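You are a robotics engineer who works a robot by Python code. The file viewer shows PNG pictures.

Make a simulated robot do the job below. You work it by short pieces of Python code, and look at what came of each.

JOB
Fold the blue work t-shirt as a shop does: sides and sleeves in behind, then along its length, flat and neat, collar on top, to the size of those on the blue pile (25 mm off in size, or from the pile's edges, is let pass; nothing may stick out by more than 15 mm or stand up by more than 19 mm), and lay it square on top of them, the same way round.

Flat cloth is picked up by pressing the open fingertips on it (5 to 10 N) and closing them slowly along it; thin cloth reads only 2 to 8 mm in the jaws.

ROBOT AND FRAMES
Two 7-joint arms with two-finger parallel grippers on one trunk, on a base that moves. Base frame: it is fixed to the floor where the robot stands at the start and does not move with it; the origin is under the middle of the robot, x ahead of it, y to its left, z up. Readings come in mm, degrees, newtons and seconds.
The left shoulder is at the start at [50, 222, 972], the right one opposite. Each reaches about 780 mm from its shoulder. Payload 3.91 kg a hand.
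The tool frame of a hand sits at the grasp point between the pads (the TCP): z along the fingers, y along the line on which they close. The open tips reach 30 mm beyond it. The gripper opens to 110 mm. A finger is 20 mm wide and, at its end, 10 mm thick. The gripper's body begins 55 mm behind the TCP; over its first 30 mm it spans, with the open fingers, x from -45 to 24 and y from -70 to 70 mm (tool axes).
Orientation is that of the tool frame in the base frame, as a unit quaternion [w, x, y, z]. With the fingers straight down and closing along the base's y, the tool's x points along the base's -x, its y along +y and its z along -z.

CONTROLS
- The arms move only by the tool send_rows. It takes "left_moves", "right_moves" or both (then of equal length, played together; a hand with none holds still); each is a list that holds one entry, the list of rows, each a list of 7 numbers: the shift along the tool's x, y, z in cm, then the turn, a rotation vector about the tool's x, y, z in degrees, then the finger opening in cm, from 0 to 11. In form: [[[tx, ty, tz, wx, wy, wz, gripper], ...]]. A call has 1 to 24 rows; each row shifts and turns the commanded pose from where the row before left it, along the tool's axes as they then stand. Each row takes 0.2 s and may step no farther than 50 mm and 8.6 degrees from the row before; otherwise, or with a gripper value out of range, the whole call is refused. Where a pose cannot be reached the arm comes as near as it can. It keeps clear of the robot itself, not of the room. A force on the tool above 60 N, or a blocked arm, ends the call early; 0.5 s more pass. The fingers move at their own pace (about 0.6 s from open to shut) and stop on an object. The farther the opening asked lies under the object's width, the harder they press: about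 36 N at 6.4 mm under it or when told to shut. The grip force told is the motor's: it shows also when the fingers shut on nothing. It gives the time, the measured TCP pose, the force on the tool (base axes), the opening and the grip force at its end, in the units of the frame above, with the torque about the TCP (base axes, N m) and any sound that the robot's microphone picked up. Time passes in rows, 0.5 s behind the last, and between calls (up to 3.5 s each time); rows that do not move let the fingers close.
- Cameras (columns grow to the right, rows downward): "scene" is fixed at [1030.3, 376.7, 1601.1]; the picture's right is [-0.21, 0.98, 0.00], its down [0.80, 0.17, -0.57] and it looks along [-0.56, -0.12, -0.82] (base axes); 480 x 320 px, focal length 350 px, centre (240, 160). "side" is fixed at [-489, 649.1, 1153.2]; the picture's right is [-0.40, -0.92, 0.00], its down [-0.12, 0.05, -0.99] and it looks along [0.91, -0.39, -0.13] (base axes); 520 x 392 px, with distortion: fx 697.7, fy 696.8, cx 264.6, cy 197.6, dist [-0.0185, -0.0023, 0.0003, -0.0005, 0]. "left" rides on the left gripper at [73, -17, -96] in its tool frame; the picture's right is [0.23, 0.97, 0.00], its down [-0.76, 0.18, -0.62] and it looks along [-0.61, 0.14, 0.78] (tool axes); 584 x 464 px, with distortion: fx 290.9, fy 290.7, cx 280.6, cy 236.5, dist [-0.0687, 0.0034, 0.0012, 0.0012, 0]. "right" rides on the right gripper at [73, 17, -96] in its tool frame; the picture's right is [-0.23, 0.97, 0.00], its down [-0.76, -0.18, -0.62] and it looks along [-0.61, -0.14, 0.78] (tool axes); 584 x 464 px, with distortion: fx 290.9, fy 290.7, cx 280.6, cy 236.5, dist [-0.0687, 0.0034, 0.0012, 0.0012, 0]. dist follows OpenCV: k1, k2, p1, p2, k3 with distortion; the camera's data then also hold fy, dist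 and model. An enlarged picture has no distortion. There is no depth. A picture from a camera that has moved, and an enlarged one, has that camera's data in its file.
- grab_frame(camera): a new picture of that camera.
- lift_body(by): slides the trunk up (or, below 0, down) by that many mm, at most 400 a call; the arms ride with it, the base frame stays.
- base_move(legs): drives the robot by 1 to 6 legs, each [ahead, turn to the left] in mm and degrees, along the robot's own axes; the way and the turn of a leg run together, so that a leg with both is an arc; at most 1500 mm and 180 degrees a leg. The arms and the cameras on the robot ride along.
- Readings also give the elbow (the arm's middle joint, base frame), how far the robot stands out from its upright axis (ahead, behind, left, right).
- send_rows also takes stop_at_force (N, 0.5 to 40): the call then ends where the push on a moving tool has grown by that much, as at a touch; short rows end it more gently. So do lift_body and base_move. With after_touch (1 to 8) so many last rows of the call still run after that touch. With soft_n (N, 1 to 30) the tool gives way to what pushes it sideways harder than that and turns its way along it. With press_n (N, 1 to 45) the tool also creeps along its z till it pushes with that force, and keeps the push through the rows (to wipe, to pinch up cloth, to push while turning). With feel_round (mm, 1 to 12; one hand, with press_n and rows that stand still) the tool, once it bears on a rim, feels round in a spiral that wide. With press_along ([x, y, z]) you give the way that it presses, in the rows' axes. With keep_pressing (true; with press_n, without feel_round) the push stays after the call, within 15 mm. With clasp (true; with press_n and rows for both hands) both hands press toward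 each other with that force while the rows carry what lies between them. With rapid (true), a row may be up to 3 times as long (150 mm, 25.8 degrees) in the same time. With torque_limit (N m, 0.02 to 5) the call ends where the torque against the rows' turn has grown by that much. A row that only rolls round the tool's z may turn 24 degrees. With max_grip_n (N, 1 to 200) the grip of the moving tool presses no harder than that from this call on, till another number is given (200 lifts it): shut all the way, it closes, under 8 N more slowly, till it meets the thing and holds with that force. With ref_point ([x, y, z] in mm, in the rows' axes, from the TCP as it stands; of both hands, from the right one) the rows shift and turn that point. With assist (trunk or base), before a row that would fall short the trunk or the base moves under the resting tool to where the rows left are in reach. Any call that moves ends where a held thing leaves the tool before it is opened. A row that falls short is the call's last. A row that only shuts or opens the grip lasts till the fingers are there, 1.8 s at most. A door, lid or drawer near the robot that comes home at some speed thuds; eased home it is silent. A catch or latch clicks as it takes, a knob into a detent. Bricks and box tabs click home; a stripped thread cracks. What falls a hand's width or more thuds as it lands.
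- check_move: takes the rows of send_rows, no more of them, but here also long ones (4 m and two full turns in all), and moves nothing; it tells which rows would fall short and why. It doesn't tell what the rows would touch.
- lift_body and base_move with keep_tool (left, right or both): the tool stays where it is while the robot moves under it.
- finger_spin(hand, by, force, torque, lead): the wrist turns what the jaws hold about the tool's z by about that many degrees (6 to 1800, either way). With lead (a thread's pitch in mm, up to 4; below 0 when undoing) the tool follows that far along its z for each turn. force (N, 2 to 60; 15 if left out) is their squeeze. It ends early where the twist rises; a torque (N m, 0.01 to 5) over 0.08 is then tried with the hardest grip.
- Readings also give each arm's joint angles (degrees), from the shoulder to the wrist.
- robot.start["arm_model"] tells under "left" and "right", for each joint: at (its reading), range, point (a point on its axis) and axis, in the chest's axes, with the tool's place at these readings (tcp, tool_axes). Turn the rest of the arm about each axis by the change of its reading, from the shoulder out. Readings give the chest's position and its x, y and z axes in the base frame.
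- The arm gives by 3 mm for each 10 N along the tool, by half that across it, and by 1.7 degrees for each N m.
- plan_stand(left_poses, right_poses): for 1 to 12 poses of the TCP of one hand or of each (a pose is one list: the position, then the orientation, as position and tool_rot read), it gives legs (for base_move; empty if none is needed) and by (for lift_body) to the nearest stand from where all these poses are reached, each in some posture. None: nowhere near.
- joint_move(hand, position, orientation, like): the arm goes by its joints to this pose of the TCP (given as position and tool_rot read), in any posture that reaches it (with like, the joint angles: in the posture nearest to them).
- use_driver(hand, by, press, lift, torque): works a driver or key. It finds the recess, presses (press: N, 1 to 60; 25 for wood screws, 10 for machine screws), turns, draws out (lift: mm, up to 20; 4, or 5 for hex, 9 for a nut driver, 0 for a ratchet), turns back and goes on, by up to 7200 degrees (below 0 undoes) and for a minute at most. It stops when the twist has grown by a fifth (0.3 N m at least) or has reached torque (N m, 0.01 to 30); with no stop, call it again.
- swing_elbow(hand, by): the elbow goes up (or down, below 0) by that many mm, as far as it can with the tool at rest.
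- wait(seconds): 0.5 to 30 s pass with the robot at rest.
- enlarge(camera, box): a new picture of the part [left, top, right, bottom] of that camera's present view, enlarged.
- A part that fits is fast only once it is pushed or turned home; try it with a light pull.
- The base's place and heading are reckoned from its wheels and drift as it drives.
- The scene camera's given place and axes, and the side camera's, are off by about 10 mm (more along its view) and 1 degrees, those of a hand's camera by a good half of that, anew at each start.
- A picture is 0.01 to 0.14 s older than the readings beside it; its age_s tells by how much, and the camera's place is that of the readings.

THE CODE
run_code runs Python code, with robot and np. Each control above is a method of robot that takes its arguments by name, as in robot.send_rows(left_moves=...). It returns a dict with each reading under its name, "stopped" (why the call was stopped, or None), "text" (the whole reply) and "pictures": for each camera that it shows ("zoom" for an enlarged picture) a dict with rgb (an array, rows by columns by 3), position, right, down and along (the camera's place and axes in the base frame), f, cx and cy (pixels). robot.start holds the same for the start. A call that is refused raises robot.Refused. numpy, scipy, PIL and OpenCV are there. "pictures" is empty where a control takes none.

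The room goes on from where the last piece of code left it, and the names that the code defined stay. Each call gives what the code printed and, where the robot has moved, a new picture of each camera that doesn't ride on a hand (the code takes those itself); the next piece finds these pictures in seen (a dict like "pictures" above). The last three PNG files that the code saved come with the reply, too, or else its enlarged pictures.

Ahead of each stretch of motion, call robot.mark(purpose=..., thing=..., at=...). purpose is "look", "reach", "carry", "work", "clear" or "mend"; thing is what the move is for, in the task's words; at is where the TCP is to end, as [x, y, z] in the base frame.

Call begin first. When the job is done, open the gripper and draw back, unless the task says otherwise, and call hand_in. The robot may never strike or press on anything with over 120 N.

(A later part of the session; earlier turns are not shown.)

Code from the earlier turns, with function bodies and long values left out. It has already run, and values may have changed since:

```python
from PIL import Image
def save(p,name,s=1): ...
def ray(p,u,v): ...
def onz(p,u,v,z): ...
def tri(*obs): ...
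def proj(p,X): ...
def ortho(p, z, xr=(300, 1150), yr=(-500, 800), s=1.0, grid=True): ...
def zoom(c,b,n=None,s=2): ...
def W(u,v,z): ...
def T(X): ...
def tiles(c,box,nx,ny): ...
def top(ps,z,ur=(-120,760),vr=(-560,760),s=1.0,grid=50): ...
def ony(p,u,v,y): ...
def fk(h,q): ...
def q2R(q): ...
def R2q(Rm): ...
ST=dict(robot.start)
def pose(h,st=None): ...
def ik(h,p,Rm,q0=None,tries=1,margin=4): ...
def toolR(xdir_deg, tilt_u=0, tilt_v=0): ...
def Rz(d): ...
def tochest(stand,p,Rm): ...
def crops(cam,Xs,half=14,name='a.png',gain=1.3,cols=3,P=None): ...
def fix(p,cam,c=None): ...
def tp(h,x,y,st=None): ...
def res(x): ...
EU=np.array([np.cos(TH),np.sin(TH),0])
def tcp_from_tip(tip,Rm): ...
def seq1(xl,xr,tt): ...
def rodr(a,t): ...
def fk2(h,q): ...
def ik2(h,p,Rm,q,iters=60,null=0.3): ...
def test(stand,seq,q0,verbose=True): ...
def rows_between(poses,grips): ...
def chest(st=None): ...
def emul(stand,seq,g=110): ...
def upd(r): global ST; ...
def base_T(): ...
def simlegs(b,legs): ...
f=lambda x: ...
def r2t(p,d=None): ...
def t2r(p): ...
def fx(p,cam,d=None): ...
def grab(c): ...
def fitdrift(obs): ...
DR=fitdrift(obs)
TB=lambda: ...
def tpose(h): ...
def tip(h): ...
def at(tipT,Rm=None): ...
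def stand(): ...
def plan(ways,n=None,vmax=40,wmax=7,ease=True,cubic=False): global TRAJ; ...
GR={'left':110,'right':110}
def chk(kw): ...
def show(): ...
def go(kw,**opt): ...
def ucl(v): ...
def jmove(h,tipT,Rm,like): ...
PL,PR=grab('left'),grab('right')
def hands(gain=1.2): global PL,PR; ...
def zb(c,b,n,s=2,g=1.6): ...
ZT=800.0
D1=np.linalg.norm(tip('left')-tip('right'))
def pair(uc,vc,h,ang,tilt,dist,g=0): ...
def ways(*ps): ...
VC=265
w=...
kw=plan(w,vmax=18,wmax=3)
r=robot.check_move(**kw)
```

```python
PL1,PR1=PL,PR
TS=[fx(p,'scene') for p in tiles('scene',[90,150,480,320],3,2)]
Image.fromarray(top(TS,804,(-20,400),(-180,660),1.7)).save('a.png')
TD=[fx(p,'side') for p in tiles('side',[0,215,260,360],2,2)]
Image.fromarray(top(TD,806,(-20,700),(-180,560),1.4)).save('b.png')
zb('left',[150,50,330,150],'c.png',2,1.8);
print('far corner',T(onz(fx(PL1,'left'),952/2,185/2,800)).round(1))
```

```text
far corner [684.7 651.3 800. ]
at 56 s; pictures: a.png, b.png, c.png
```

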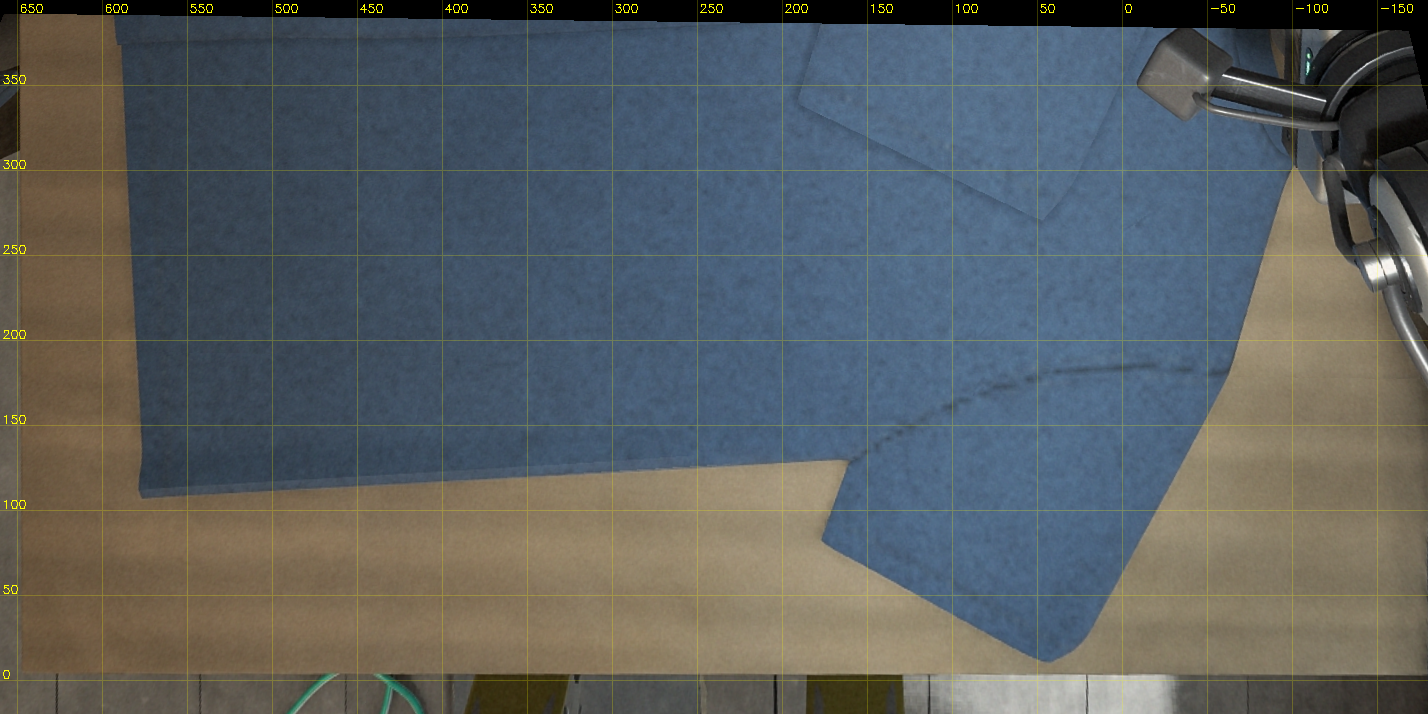

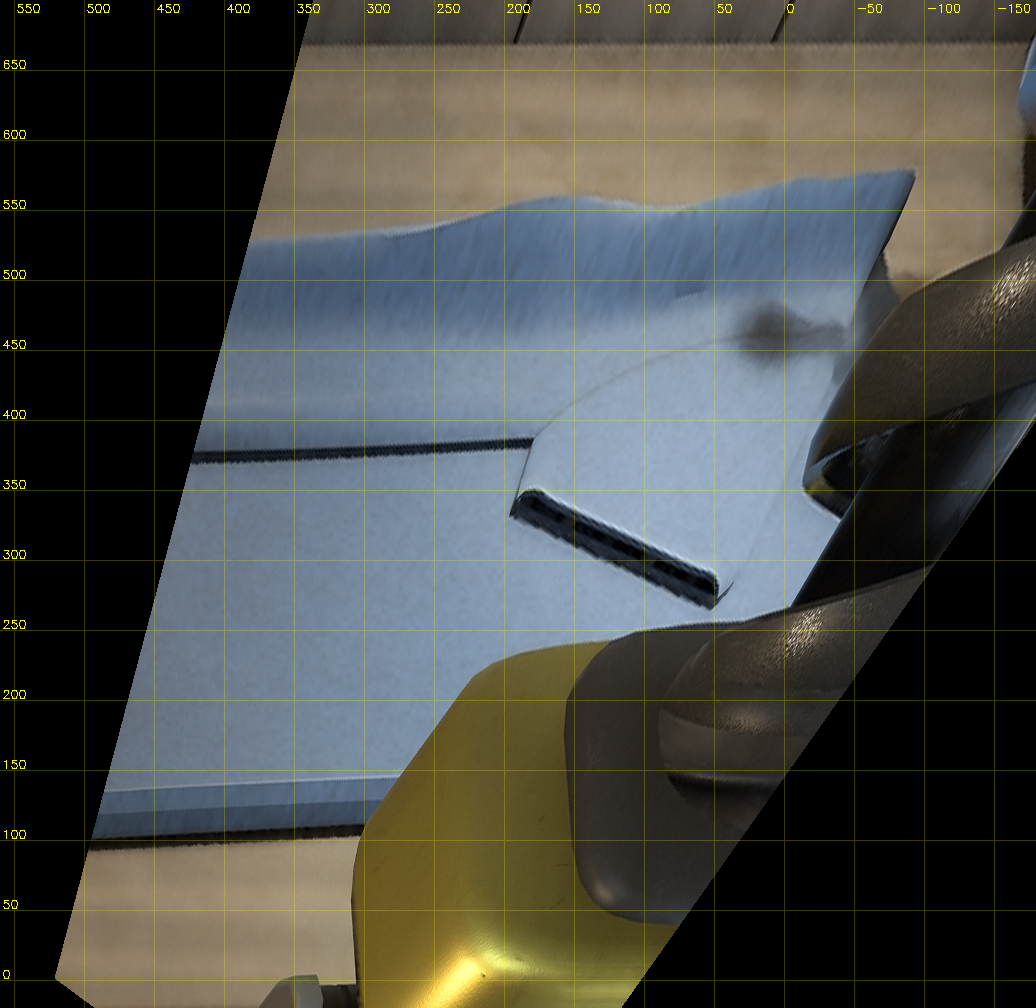

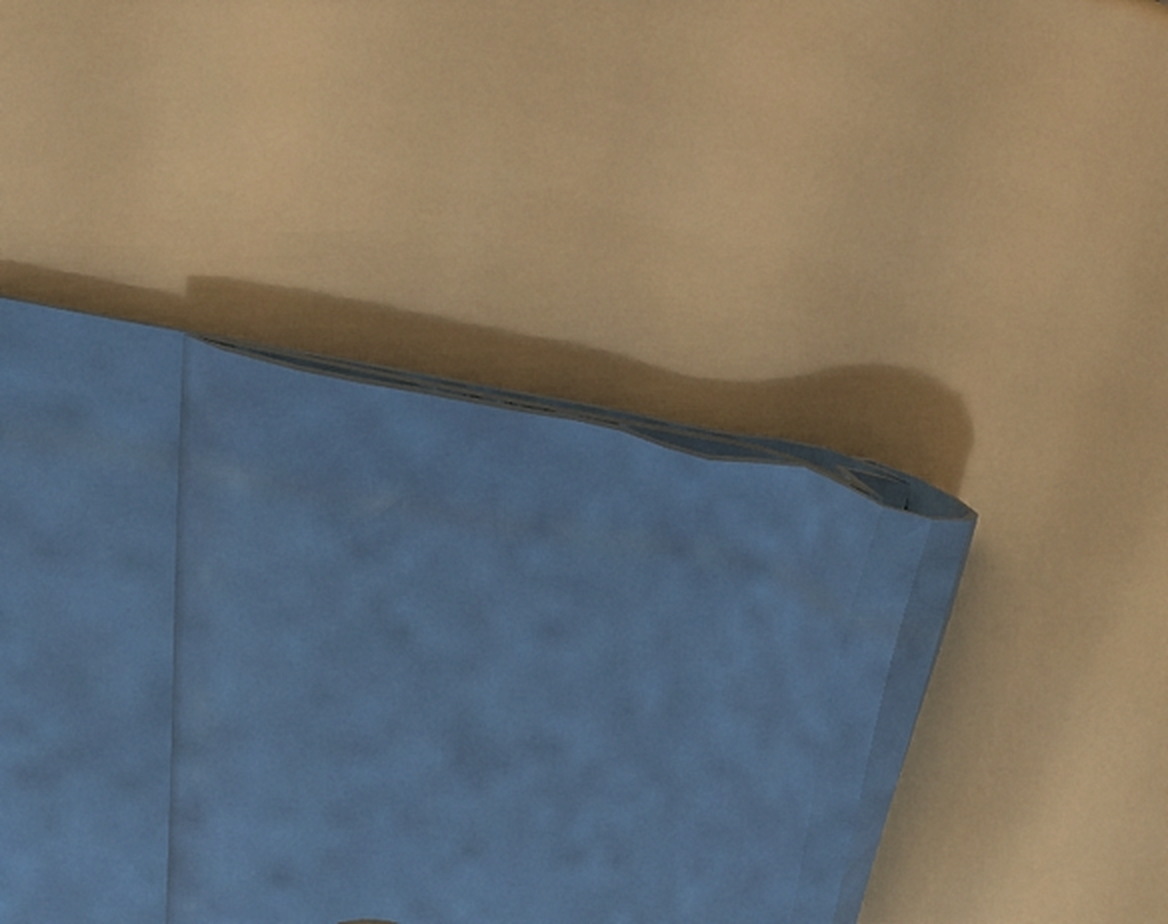

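```python
SA2=3.03
def uc2(v): return 380-np.tan(np.radians(SA2))*(v-174)
R2=toolR(90+SA2)
gL=np.array([133.,555.]);gR=np.array([42.,49.])
w={'left':[((260,563,ZT+140),toolR(93,5),40),((gL[0]+12,gL[1],ZT+75),R2,37),((*gL,ZT+24),R2,36)],
   'right':[((230,0,ZT+150),toolR(93,5),40),((gR[0]+20,gR[1]-4,ZT+75),R2,38),((*gR,ZT+24),R2,38)]}
kw=plan(w,vmax=40,wmax=6)
r=robot.check_move(**kw);print(r['text'])
test(stand(),{h:TRAJ[h][::3]+TRAJ[h][-1:] for h in TRAJ},{h:ST[h+'_joint angles'] for h in TRAJ})
if 'every row is in reach' in r['text']:
    robot.mark(purpose='reach',thing='blue work t-shirt, near hem corner and sleeve',at=at((*gL,ZT+3)))
    go(kw);hands()
    Image.fromarray(np.hstack([top(fx(PL,'left'),804,(40,280),(440,660),3),top(fx(PR,'right'),804,(-50,190),(-60,160),3)])).save('c.png')
```

```text
left rows 14 max step 29 mm 2.2 deg
right rows 14 max step 41 mm 2.3 deg
every row is in reach
left [398. 574. 950.] err 0 [  92   44 -103   77   84  -65  -52] elbow [  80  698 1216] sw 484
left [326. 568. 947.] err 0 [ 90  52 -99  92  82 -73 -46] elbow [  49  727 1209] sw 435
left [253. 562. 939.] err 0 [ 88  59 -97 106  83 -78 -41] elbow [  19  749 1203] sw 386
left [175. 556. 907.] err 0 [ 81  67 -97 120  77 -77 -34] elbow [ -17  768 1188] sw 327
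left [135. 555. 840.] err 0 [ 68  67 -98 121  67 -71 -31] elbow [ -29  770 1160] sw 321
left [133. 555. 824.] err 0 [ 63  67 -95 120  65 -70 -31] elbow [ -31  768 1149] sw 327
right [436. -42. 950.] err 0 [  92   46 -104   68  -90   62  -69] elbow [ 102 -139 1214] sw 509
right [328. -22. 950.] err 0 [  92   59 -101   96  -97   71  -53] elbow [  52 -186 1214] sw 421
right [219.   3. 950.] err 0 [ 90  69 -99 119 -98  79 -40] elbow [  11 -211 1210] sw 334
right [107.  33. 912.] err 0 [  80   74 -100  139 -109   79  -24] elbow [ -18 -223 1191] sw 241
right [ 46.  48. 840.] err 3 [  59   71 -101  141 -129   74  -14] elbow [ -19 -217 1149] sw 233
right [ 42.  49. 824.] err 0 [  52   70  -98  140 -133   74  -14] elbow [ -23 -216 1138] sw 237
TEXT ["left joints allow a turn about the tool's z of: [150.0, -200.0]", "right joints allow a turn about the tool's z of: [190.0, -170.0]"]
left tip [132.8 554.6 823.5] z-axis [ 0. -0. -1.] w 35.3 gf 0.1 F [-0.2 -1.1 -0.7] q [87.4, 63.1, -124.0, 120.2, 68.7, -59.8, -25.6] elbow [  -2.  762. 1194.]
right tip [ 41.6  48.3 824.1] z-axis [-0. -0. -1.] w 37.7 gf 0.3 F [2.5 0.1 1.8] q [76.6, 67.0, -124.4, 140.1, -131.9, 66.8, -7.2] elbow [   9. -209. 1170.]
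stand [-183.7  274.5    2.1  239.9] t 59.0 stopped None
at 59 s; pictures: scene, side, a.png, b.png, c.png
```

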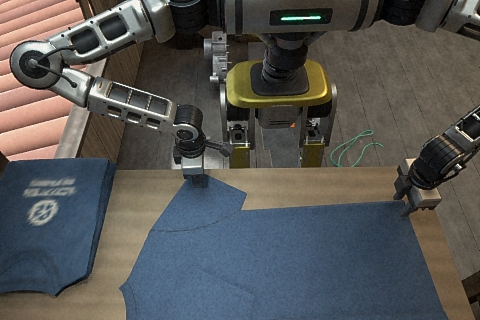

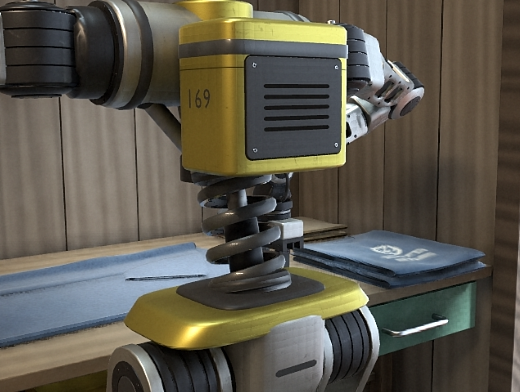

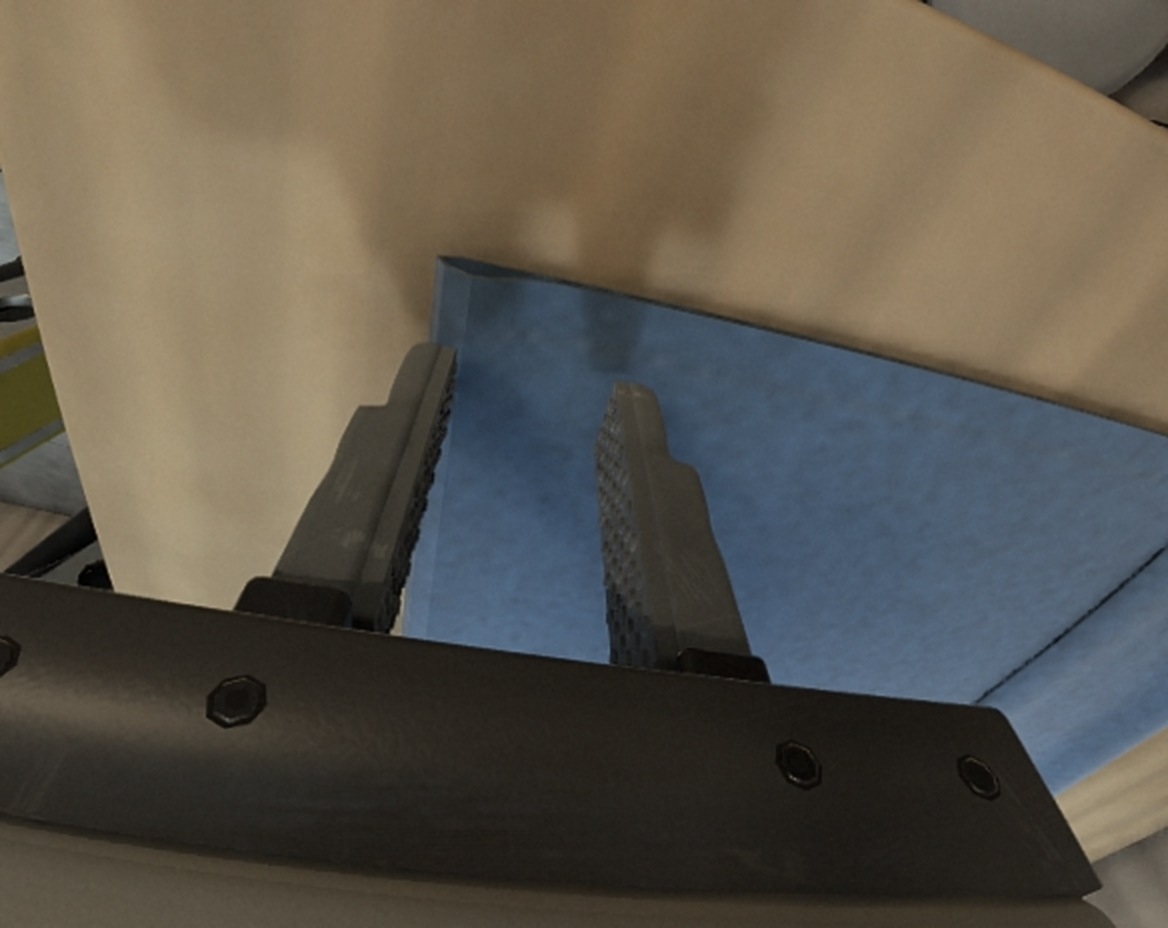

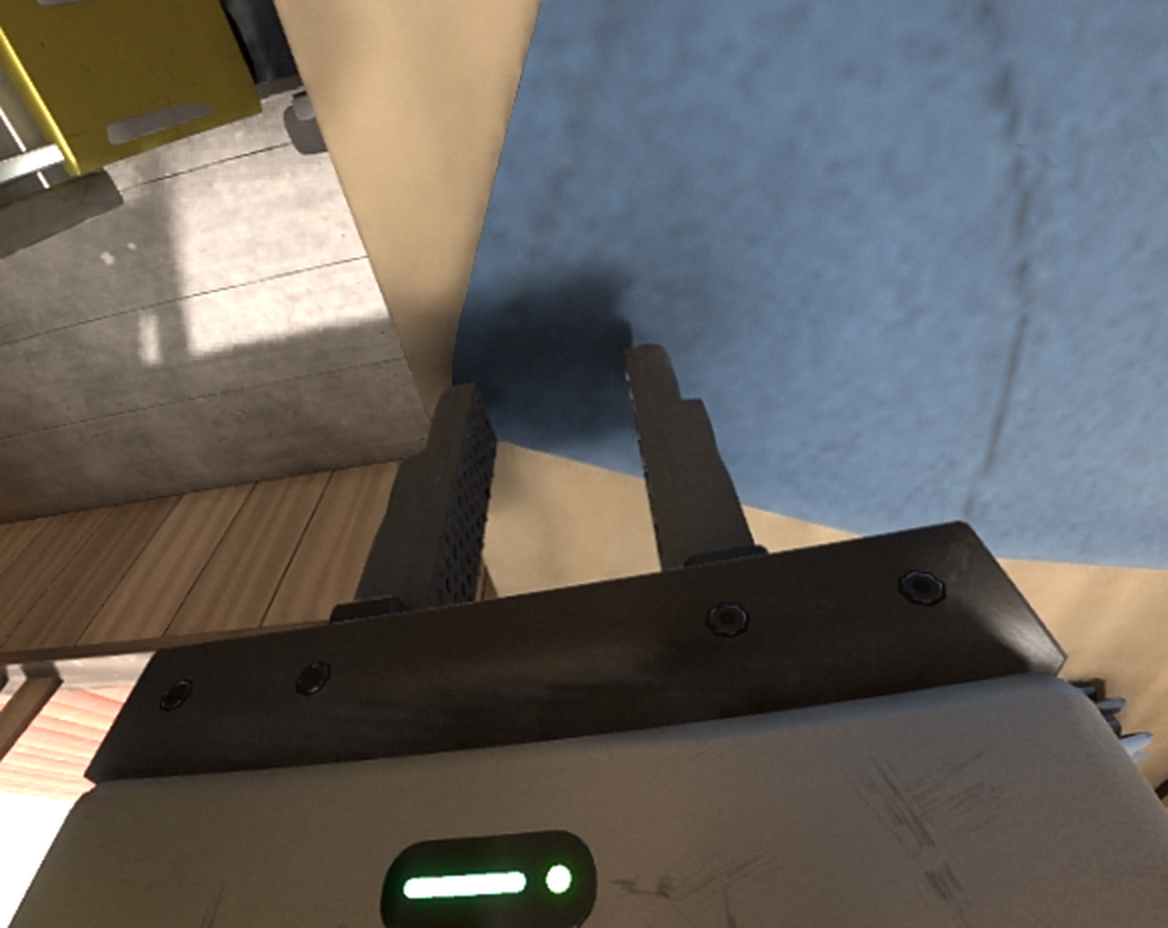

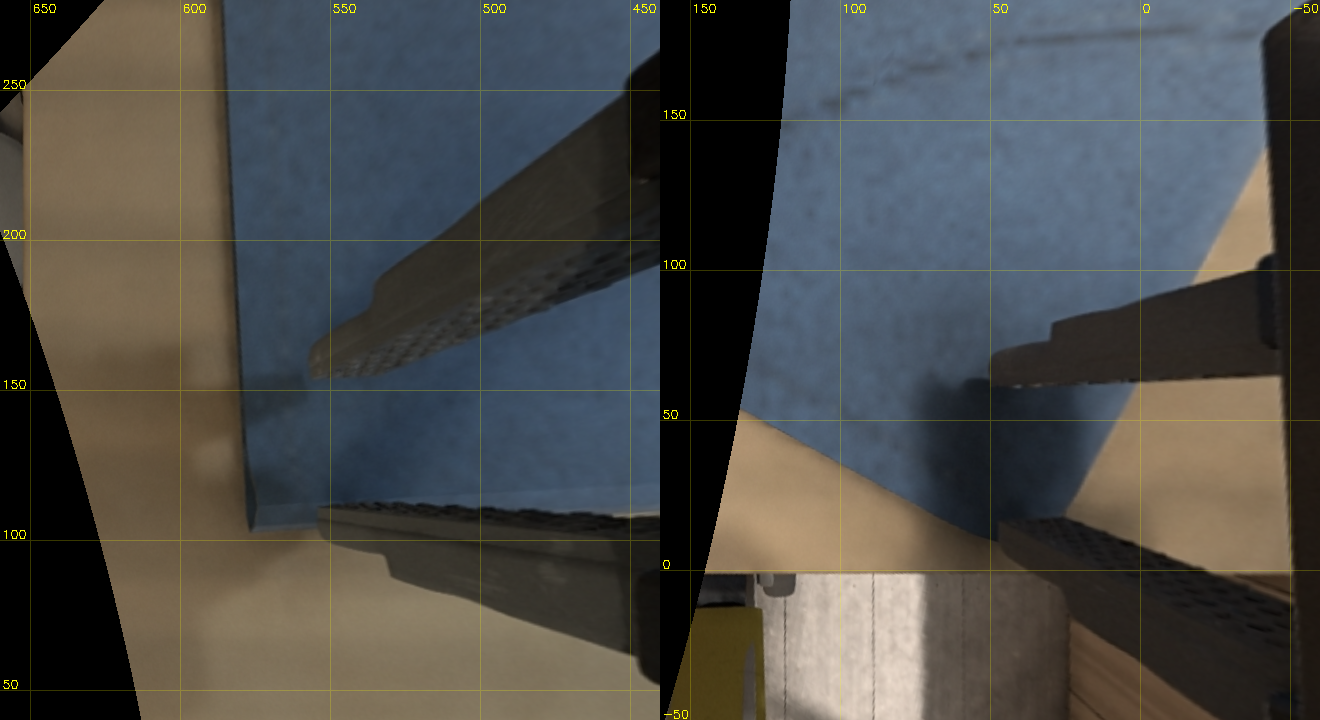

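```python
DR[:2]+=4*EU[:2]
def pinch(targets,press=8,nset=6,step=4.5,h_go=4):
    kw={};ncl=int(np.ceil(max(GR[h] for h in targets)/step))
    for h,g in targets.items():
        p,Rm=tpose(h);t=tip(h);d=np.array([g[0],g[1],g[2]+h_go])-t
        loc=Rm.T@d/10
        rows=[[*(loc*np.array([a,a,b])),0,0,0,GR[h]/10] for a,b in((0.6,0.3),(0.4,0.3))]
        rows+=[[0,0,0,0,0,0,GR[h]/10]]*nset
        rows+=[[0,0,0,0,0,0,x/10] for x in np.linspace(GR[h],0,ncl+1)[1:]]+[[0]*7]
        kw[h+'_moves']=[[[round(float(a),4) for a in r] for r in rows]]
    print('rows',len(rows))
    return go(kw,press_n=press)
pinch({'left':(*gL,802),'right':(*gR,802)},press=8,nset=8,h_go=0)
hands()
TS=[fx(p,'scene') for p in tiles('scene',[90,150,480,320],3,2)]
Image.fromarray(top(TS,804,(-20,400),(-180,660),1.7)).save('c.png')
```

```text
rows 20
TEXT ["left joints allow a turn about the tool's z of: [150.0, -200.0]", "right joints allow a turn about the tool's z of: [190.0, -170.0]"]
left tip [134.3 554.5 802.2] z-axis [ 0.01 -0.01 -1.  ] w 4.3 gf 3.4 F [-0.4 -0.6  8.7] q [83.7, 61.8, -124.1, 118.0, 65.5, -57.0, -24.5] elbow [   6.  758. 1184.]
right tip [ 41.7  48.9 802.6] z-axis [ 0. -0. -1.] w 0.0 gf 27.4 F [0.8 0.  8.5] q [72.5, 64.9, -125.0, 137.4, -136.3, 64.9, -4.9] elbow [  19. -204. 1159.]
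stand [-180.5  274.2    2.1  240. ] t 69.8 stopped None
at 70 s; pictures: scene, side, a.png, b.png, c.png
```

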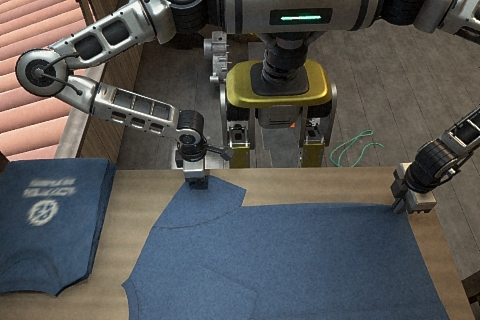

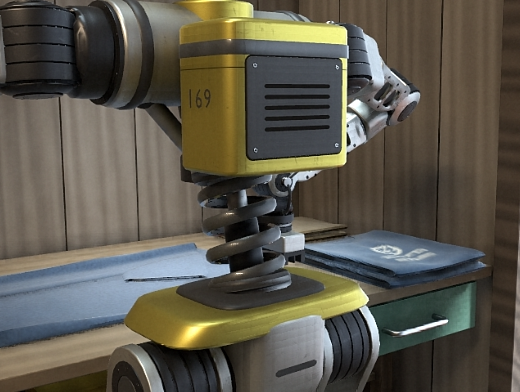

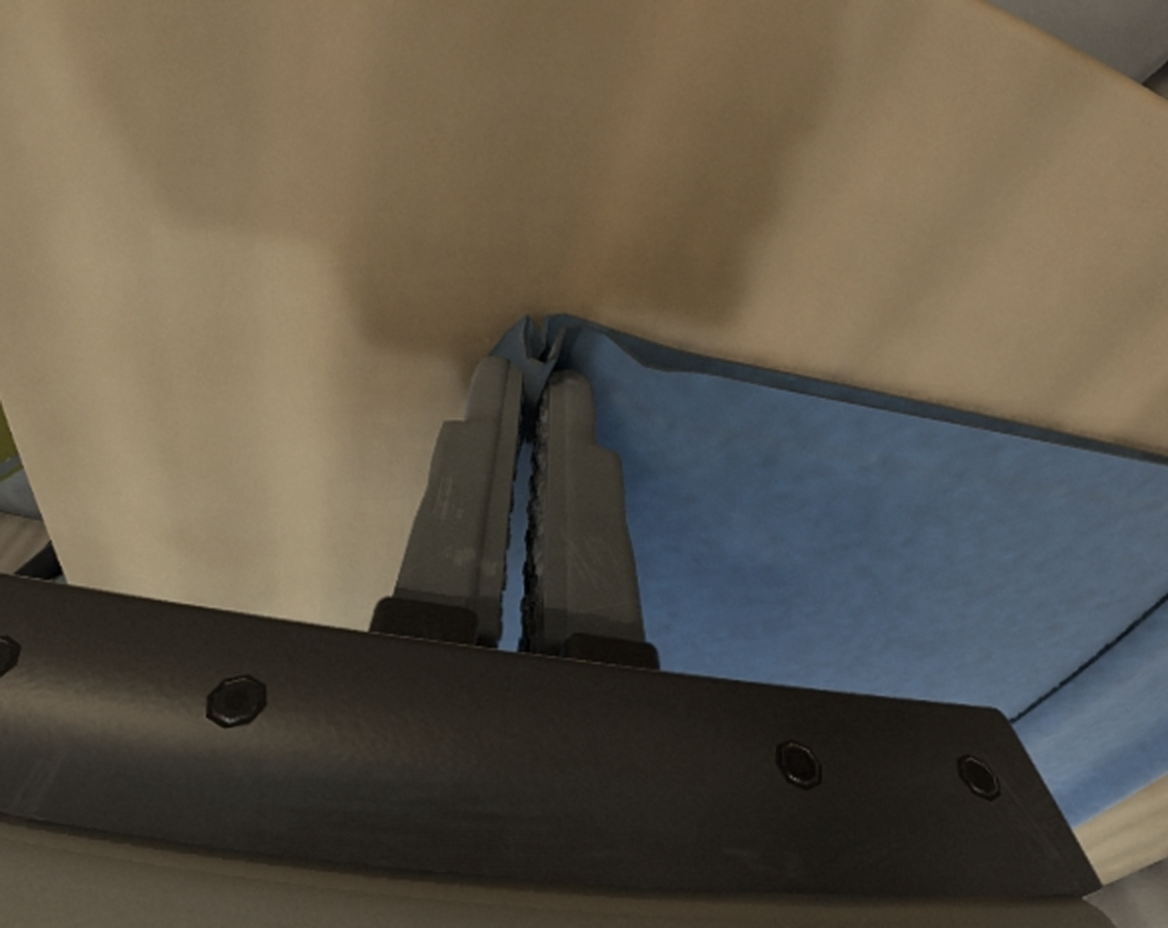

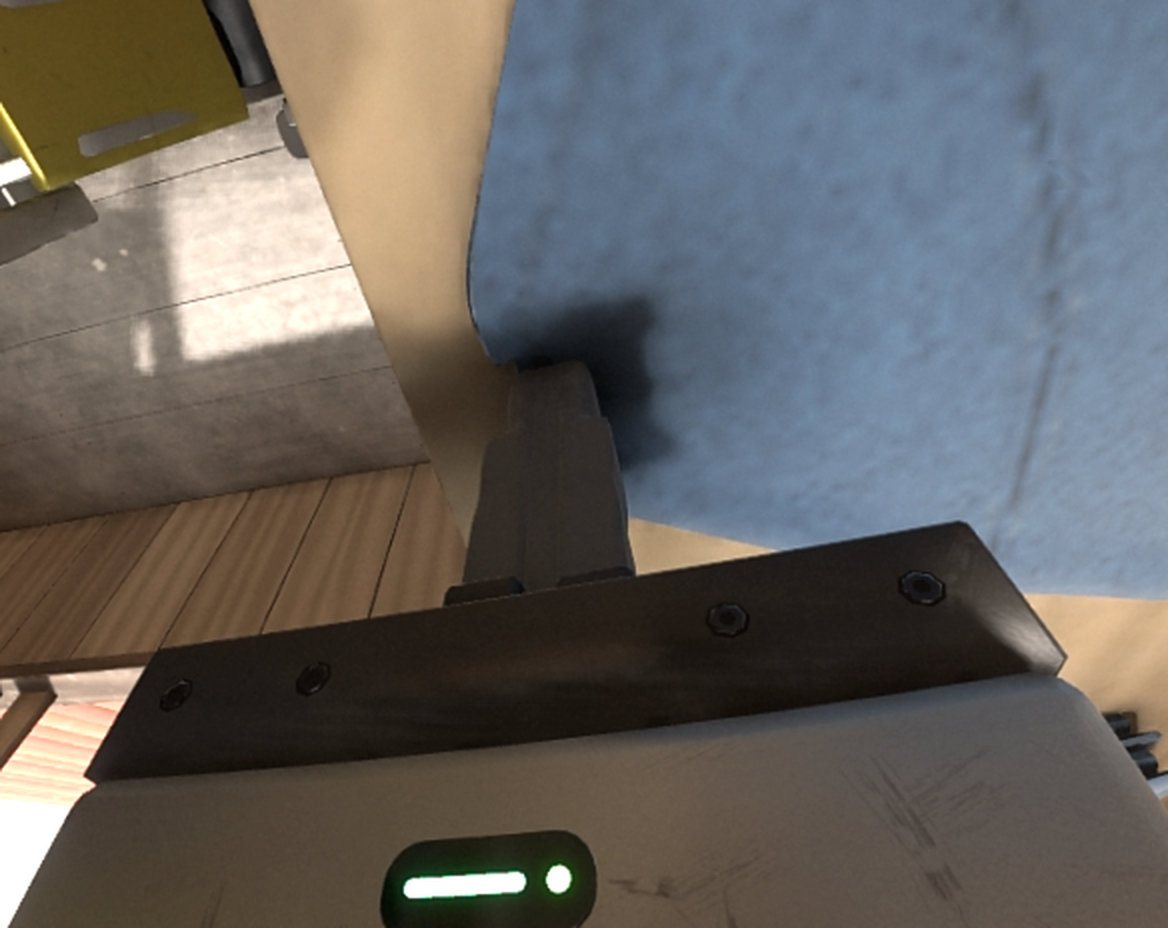

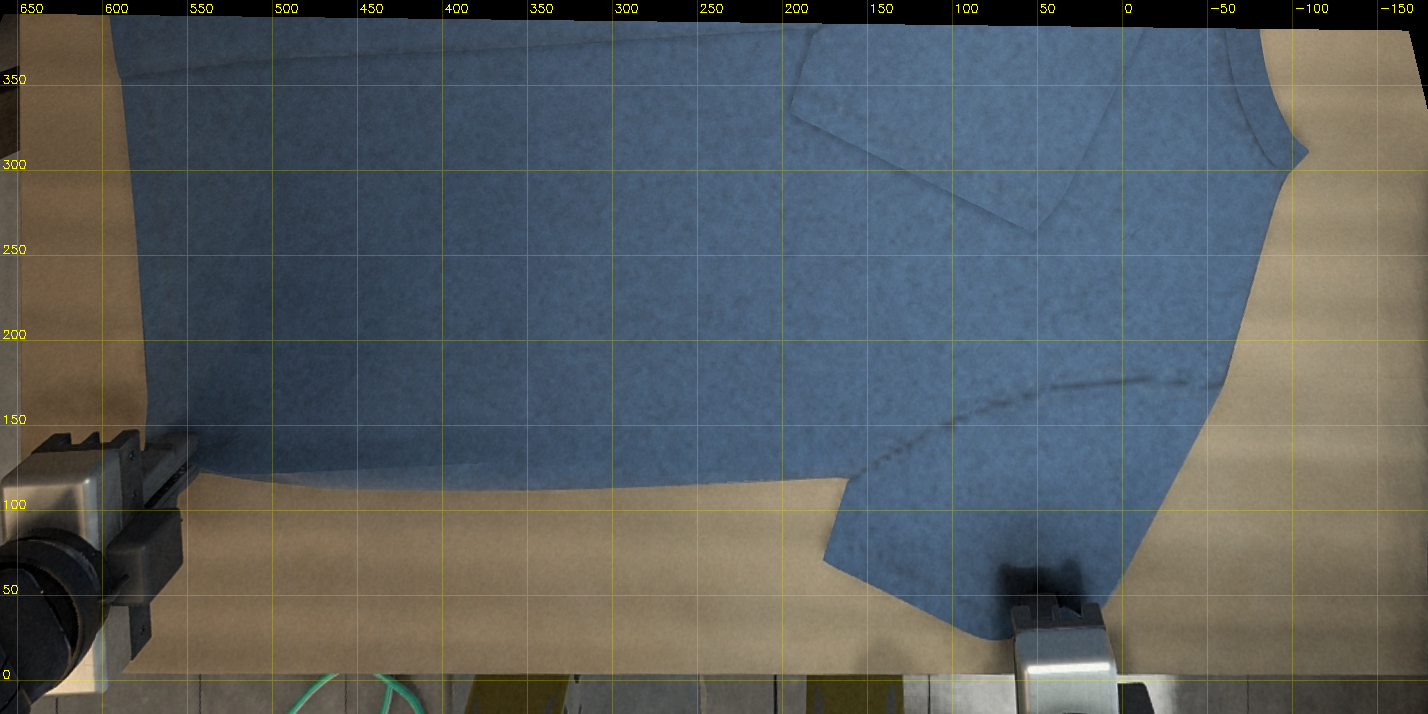

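```python
zb('right',[200,120,340,260],'a.png',2,2.2);zb('left',[220,140,340,240],'b.png',2,2);zb('scene',[165,160,235,210],'c.png',2.5,1.8)
r=upd(robot.grab_frame(camera='left'));print(r['text'])
```

```text
taken
at 70 s; pictures: a.png, b.png, c.png
```

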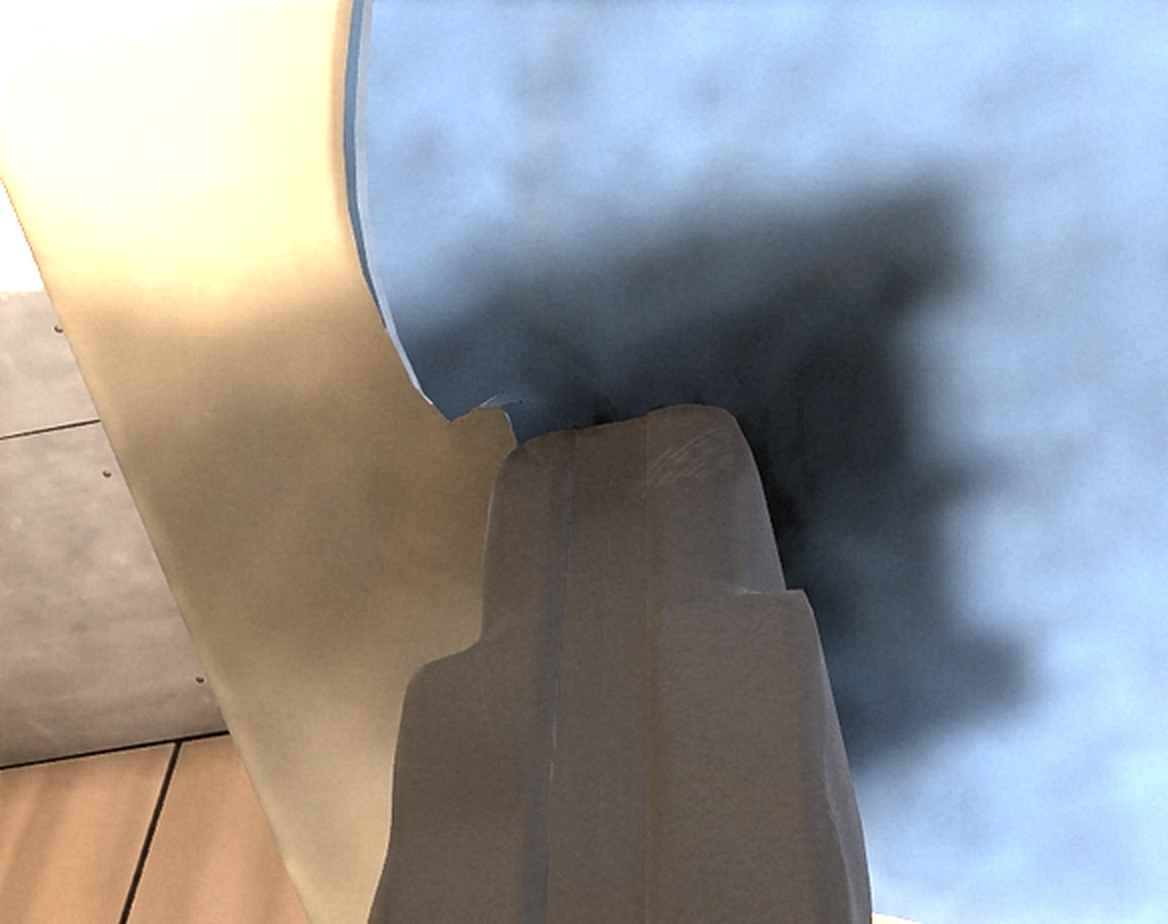

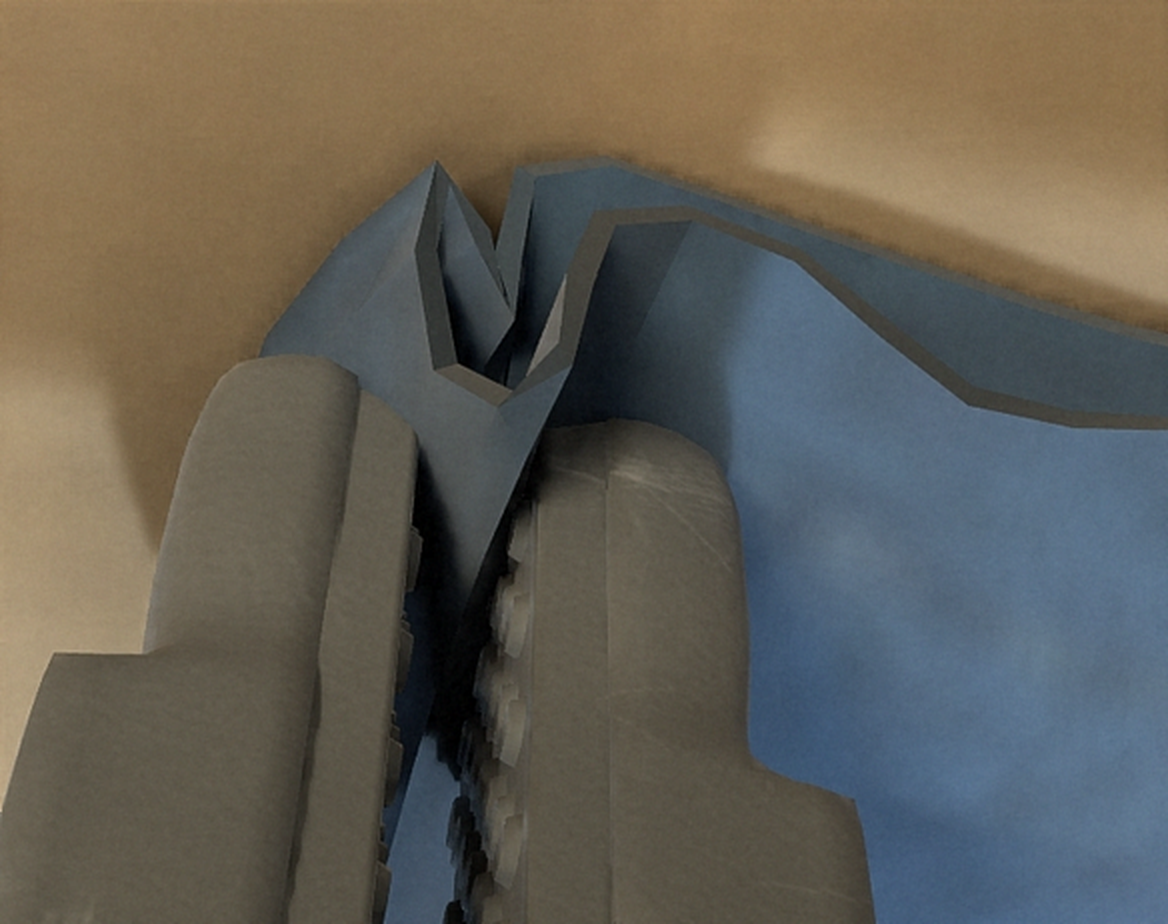

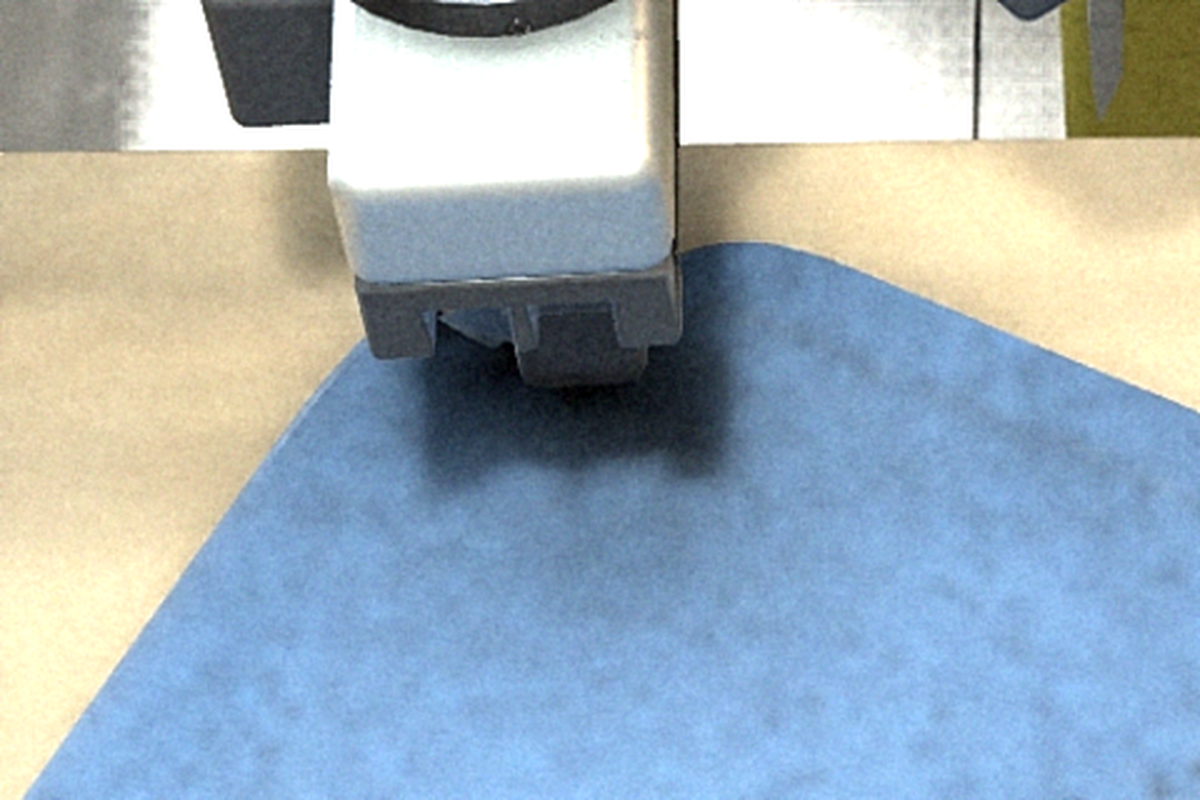

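```python
robot.mark(purpose='mend',thing='blue work t-shirt, near sleeve (pinch missed)',at=at((56,60,ZT+3)))
GR['right']=36
kw=plan({'right':[((43,50,ZT+12),R2,42),((55,60,ZT+20),R2,60)]},n=4,ease=False)
kw['right_moves'][0]=[[0,0,0,0,0,0,1.8],[0,0,0,0,0,0,3.6]]+kw['right_moves'][0]
go(kw);hands()
Image.fromarray(top(fx(PR,'right'),804,(-50,190),(-60,160),3)).save('c.png')
```

```text
right rows 4 max step 8 mm 0.2 deg
TEXT ["right joints allow a turn about the tool's z of: [190.0, -170.0]"]
left tip [134.3 554.5 802.2] z-axis [ 0.01 -0.   -1.  ] w 4.3 gf 4.1 F [-0.8 -0.2  8.8] q [83.7, 61.8, -124.1, 118.1, 65.5, -57.0, -24.5] elbow [   6.  758. 1184.]
right tip [ 54.7  59.1 817.5] z-axis [-0. -0. -1.] w 59.8 gf 0.1 F [ 0.5 -2.6 -0.4] q [75.0, 63.2, -122.4, 137.7, -130.9, 66.9, -6.0] elbow [  28. -199. 1163.]
stand [-180.2  274.     2.1  239.9] t 72.0 stopped None
at 72 s; pictures: scene, side, a.png, b.png, c.png
```

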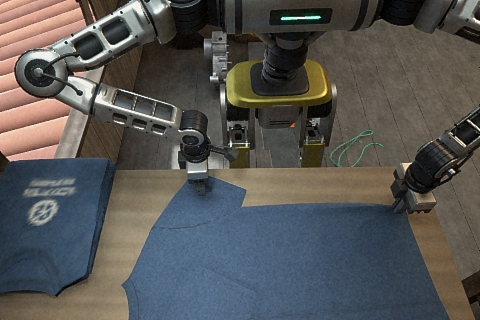

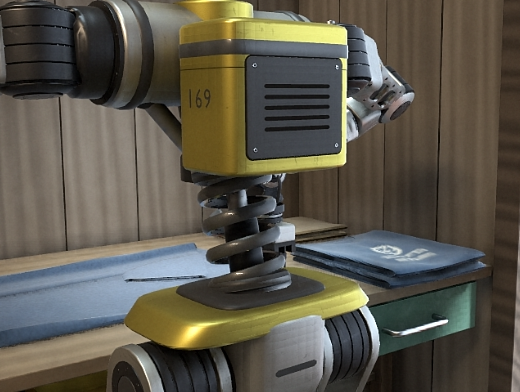

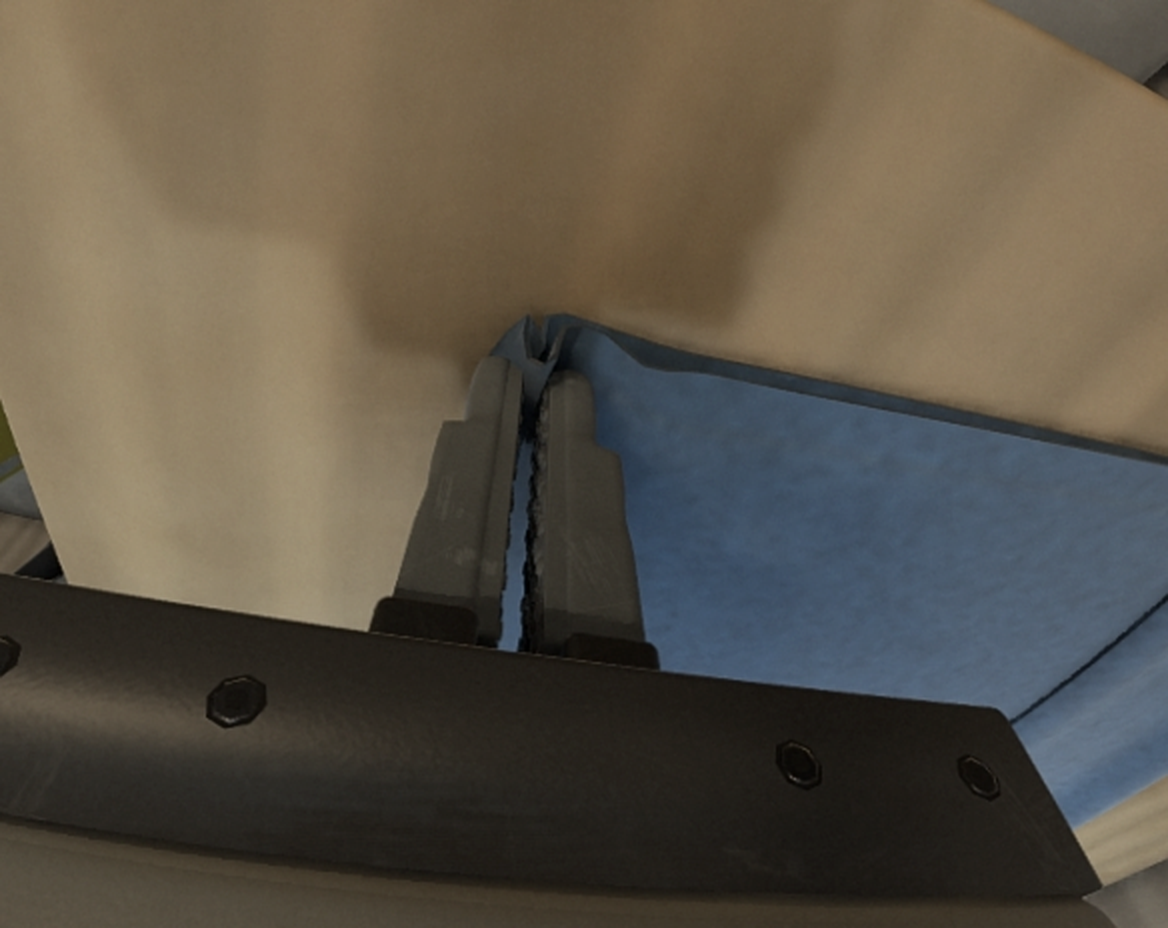

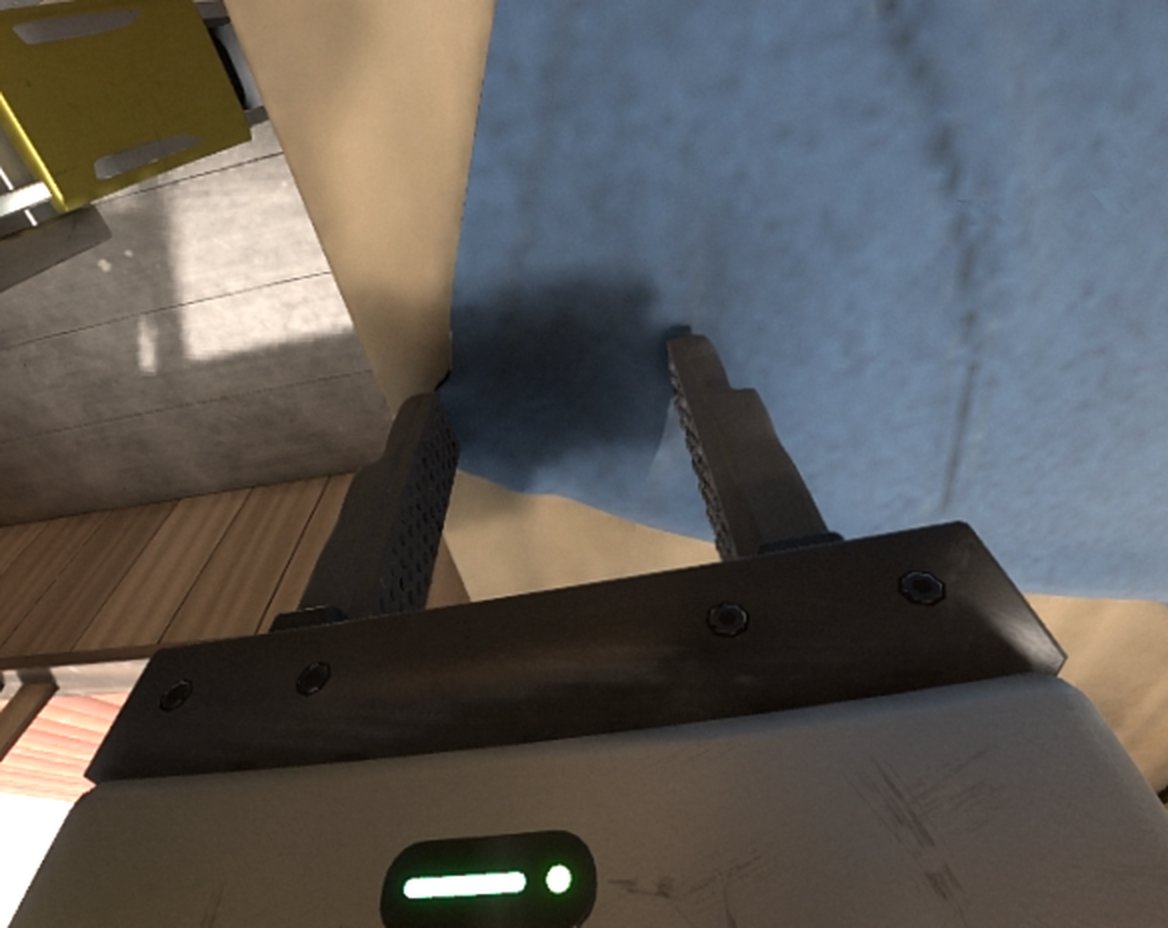

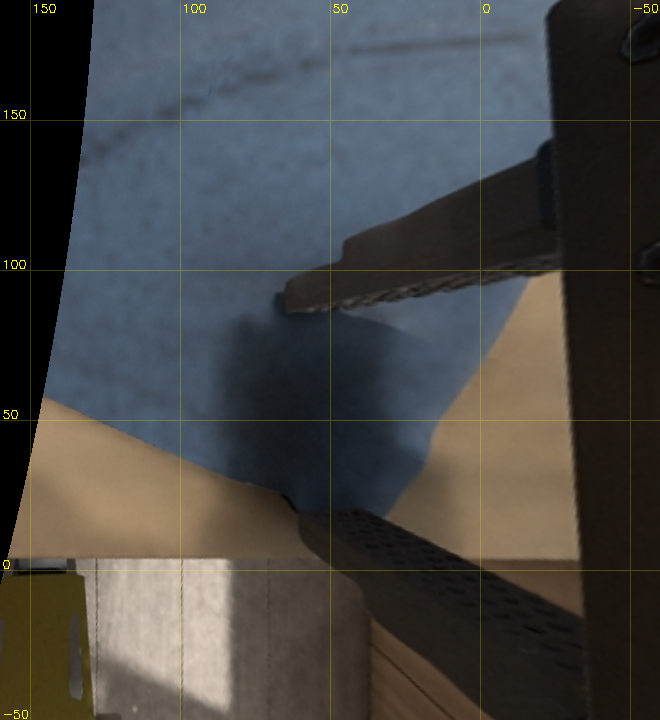

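```python
gR=np.array([60.,53.])
p,Rm=tpose('right');d=np.array([*gR,802])-tip('right');loc=Rm.T@d/10
rr=[[*(loc*np.array([a,a,b])),0,0,0,6.0] for a,b in((0.7,0.2),(0.3,0.35))]+[[0,0,0,0,0,0,6.0]]*7+[[0,0,0,0,0,0,g/10] for g in (55,50,45,40,35,30,25,20,15,9,0,0,0)]
rr=[[round(float(a),4) for a in r] for r in rr]
go({'left_moves':[[[0]*7]*len(rr)],'right_moves':[rr]},press_n=8)
hands();zb('right',[200,120,340,260],'c.png',2,2.2);
```

```text
TEXT ["left joints allow a turn about the tool's z of: [150.0, -200.0]", "right joints allow a turn about the tool's z of: [190.0, -170.0]"]
left tip [134.3 554.5 802.1] z-axis [ 0.01 -0.01 -1.  ] w 4.3 gf 4.0 F [ 0.1 -0.2  7.9] q [83.6, 61.8, -124.0, 118.0, 65.4, -57.1, -24.6] elbow [   6.  758. 1184.]
right tip [ 59.5  53.8 802.5] z-axis [ 0.  0. -1.] w 4.8 gf 30.6 F [ 1.4 -4.2  8.8] q [73.1, 63.2, -122.6, 134.7, -132.4, 64.6, -7.2] elbow [  27. -198. 1158.]
stand [-180.5  274.2    2.1  240. ] t 76.7 stopped None
at 77 s; pictures: scene, side, a.png, b.png, c.png
```

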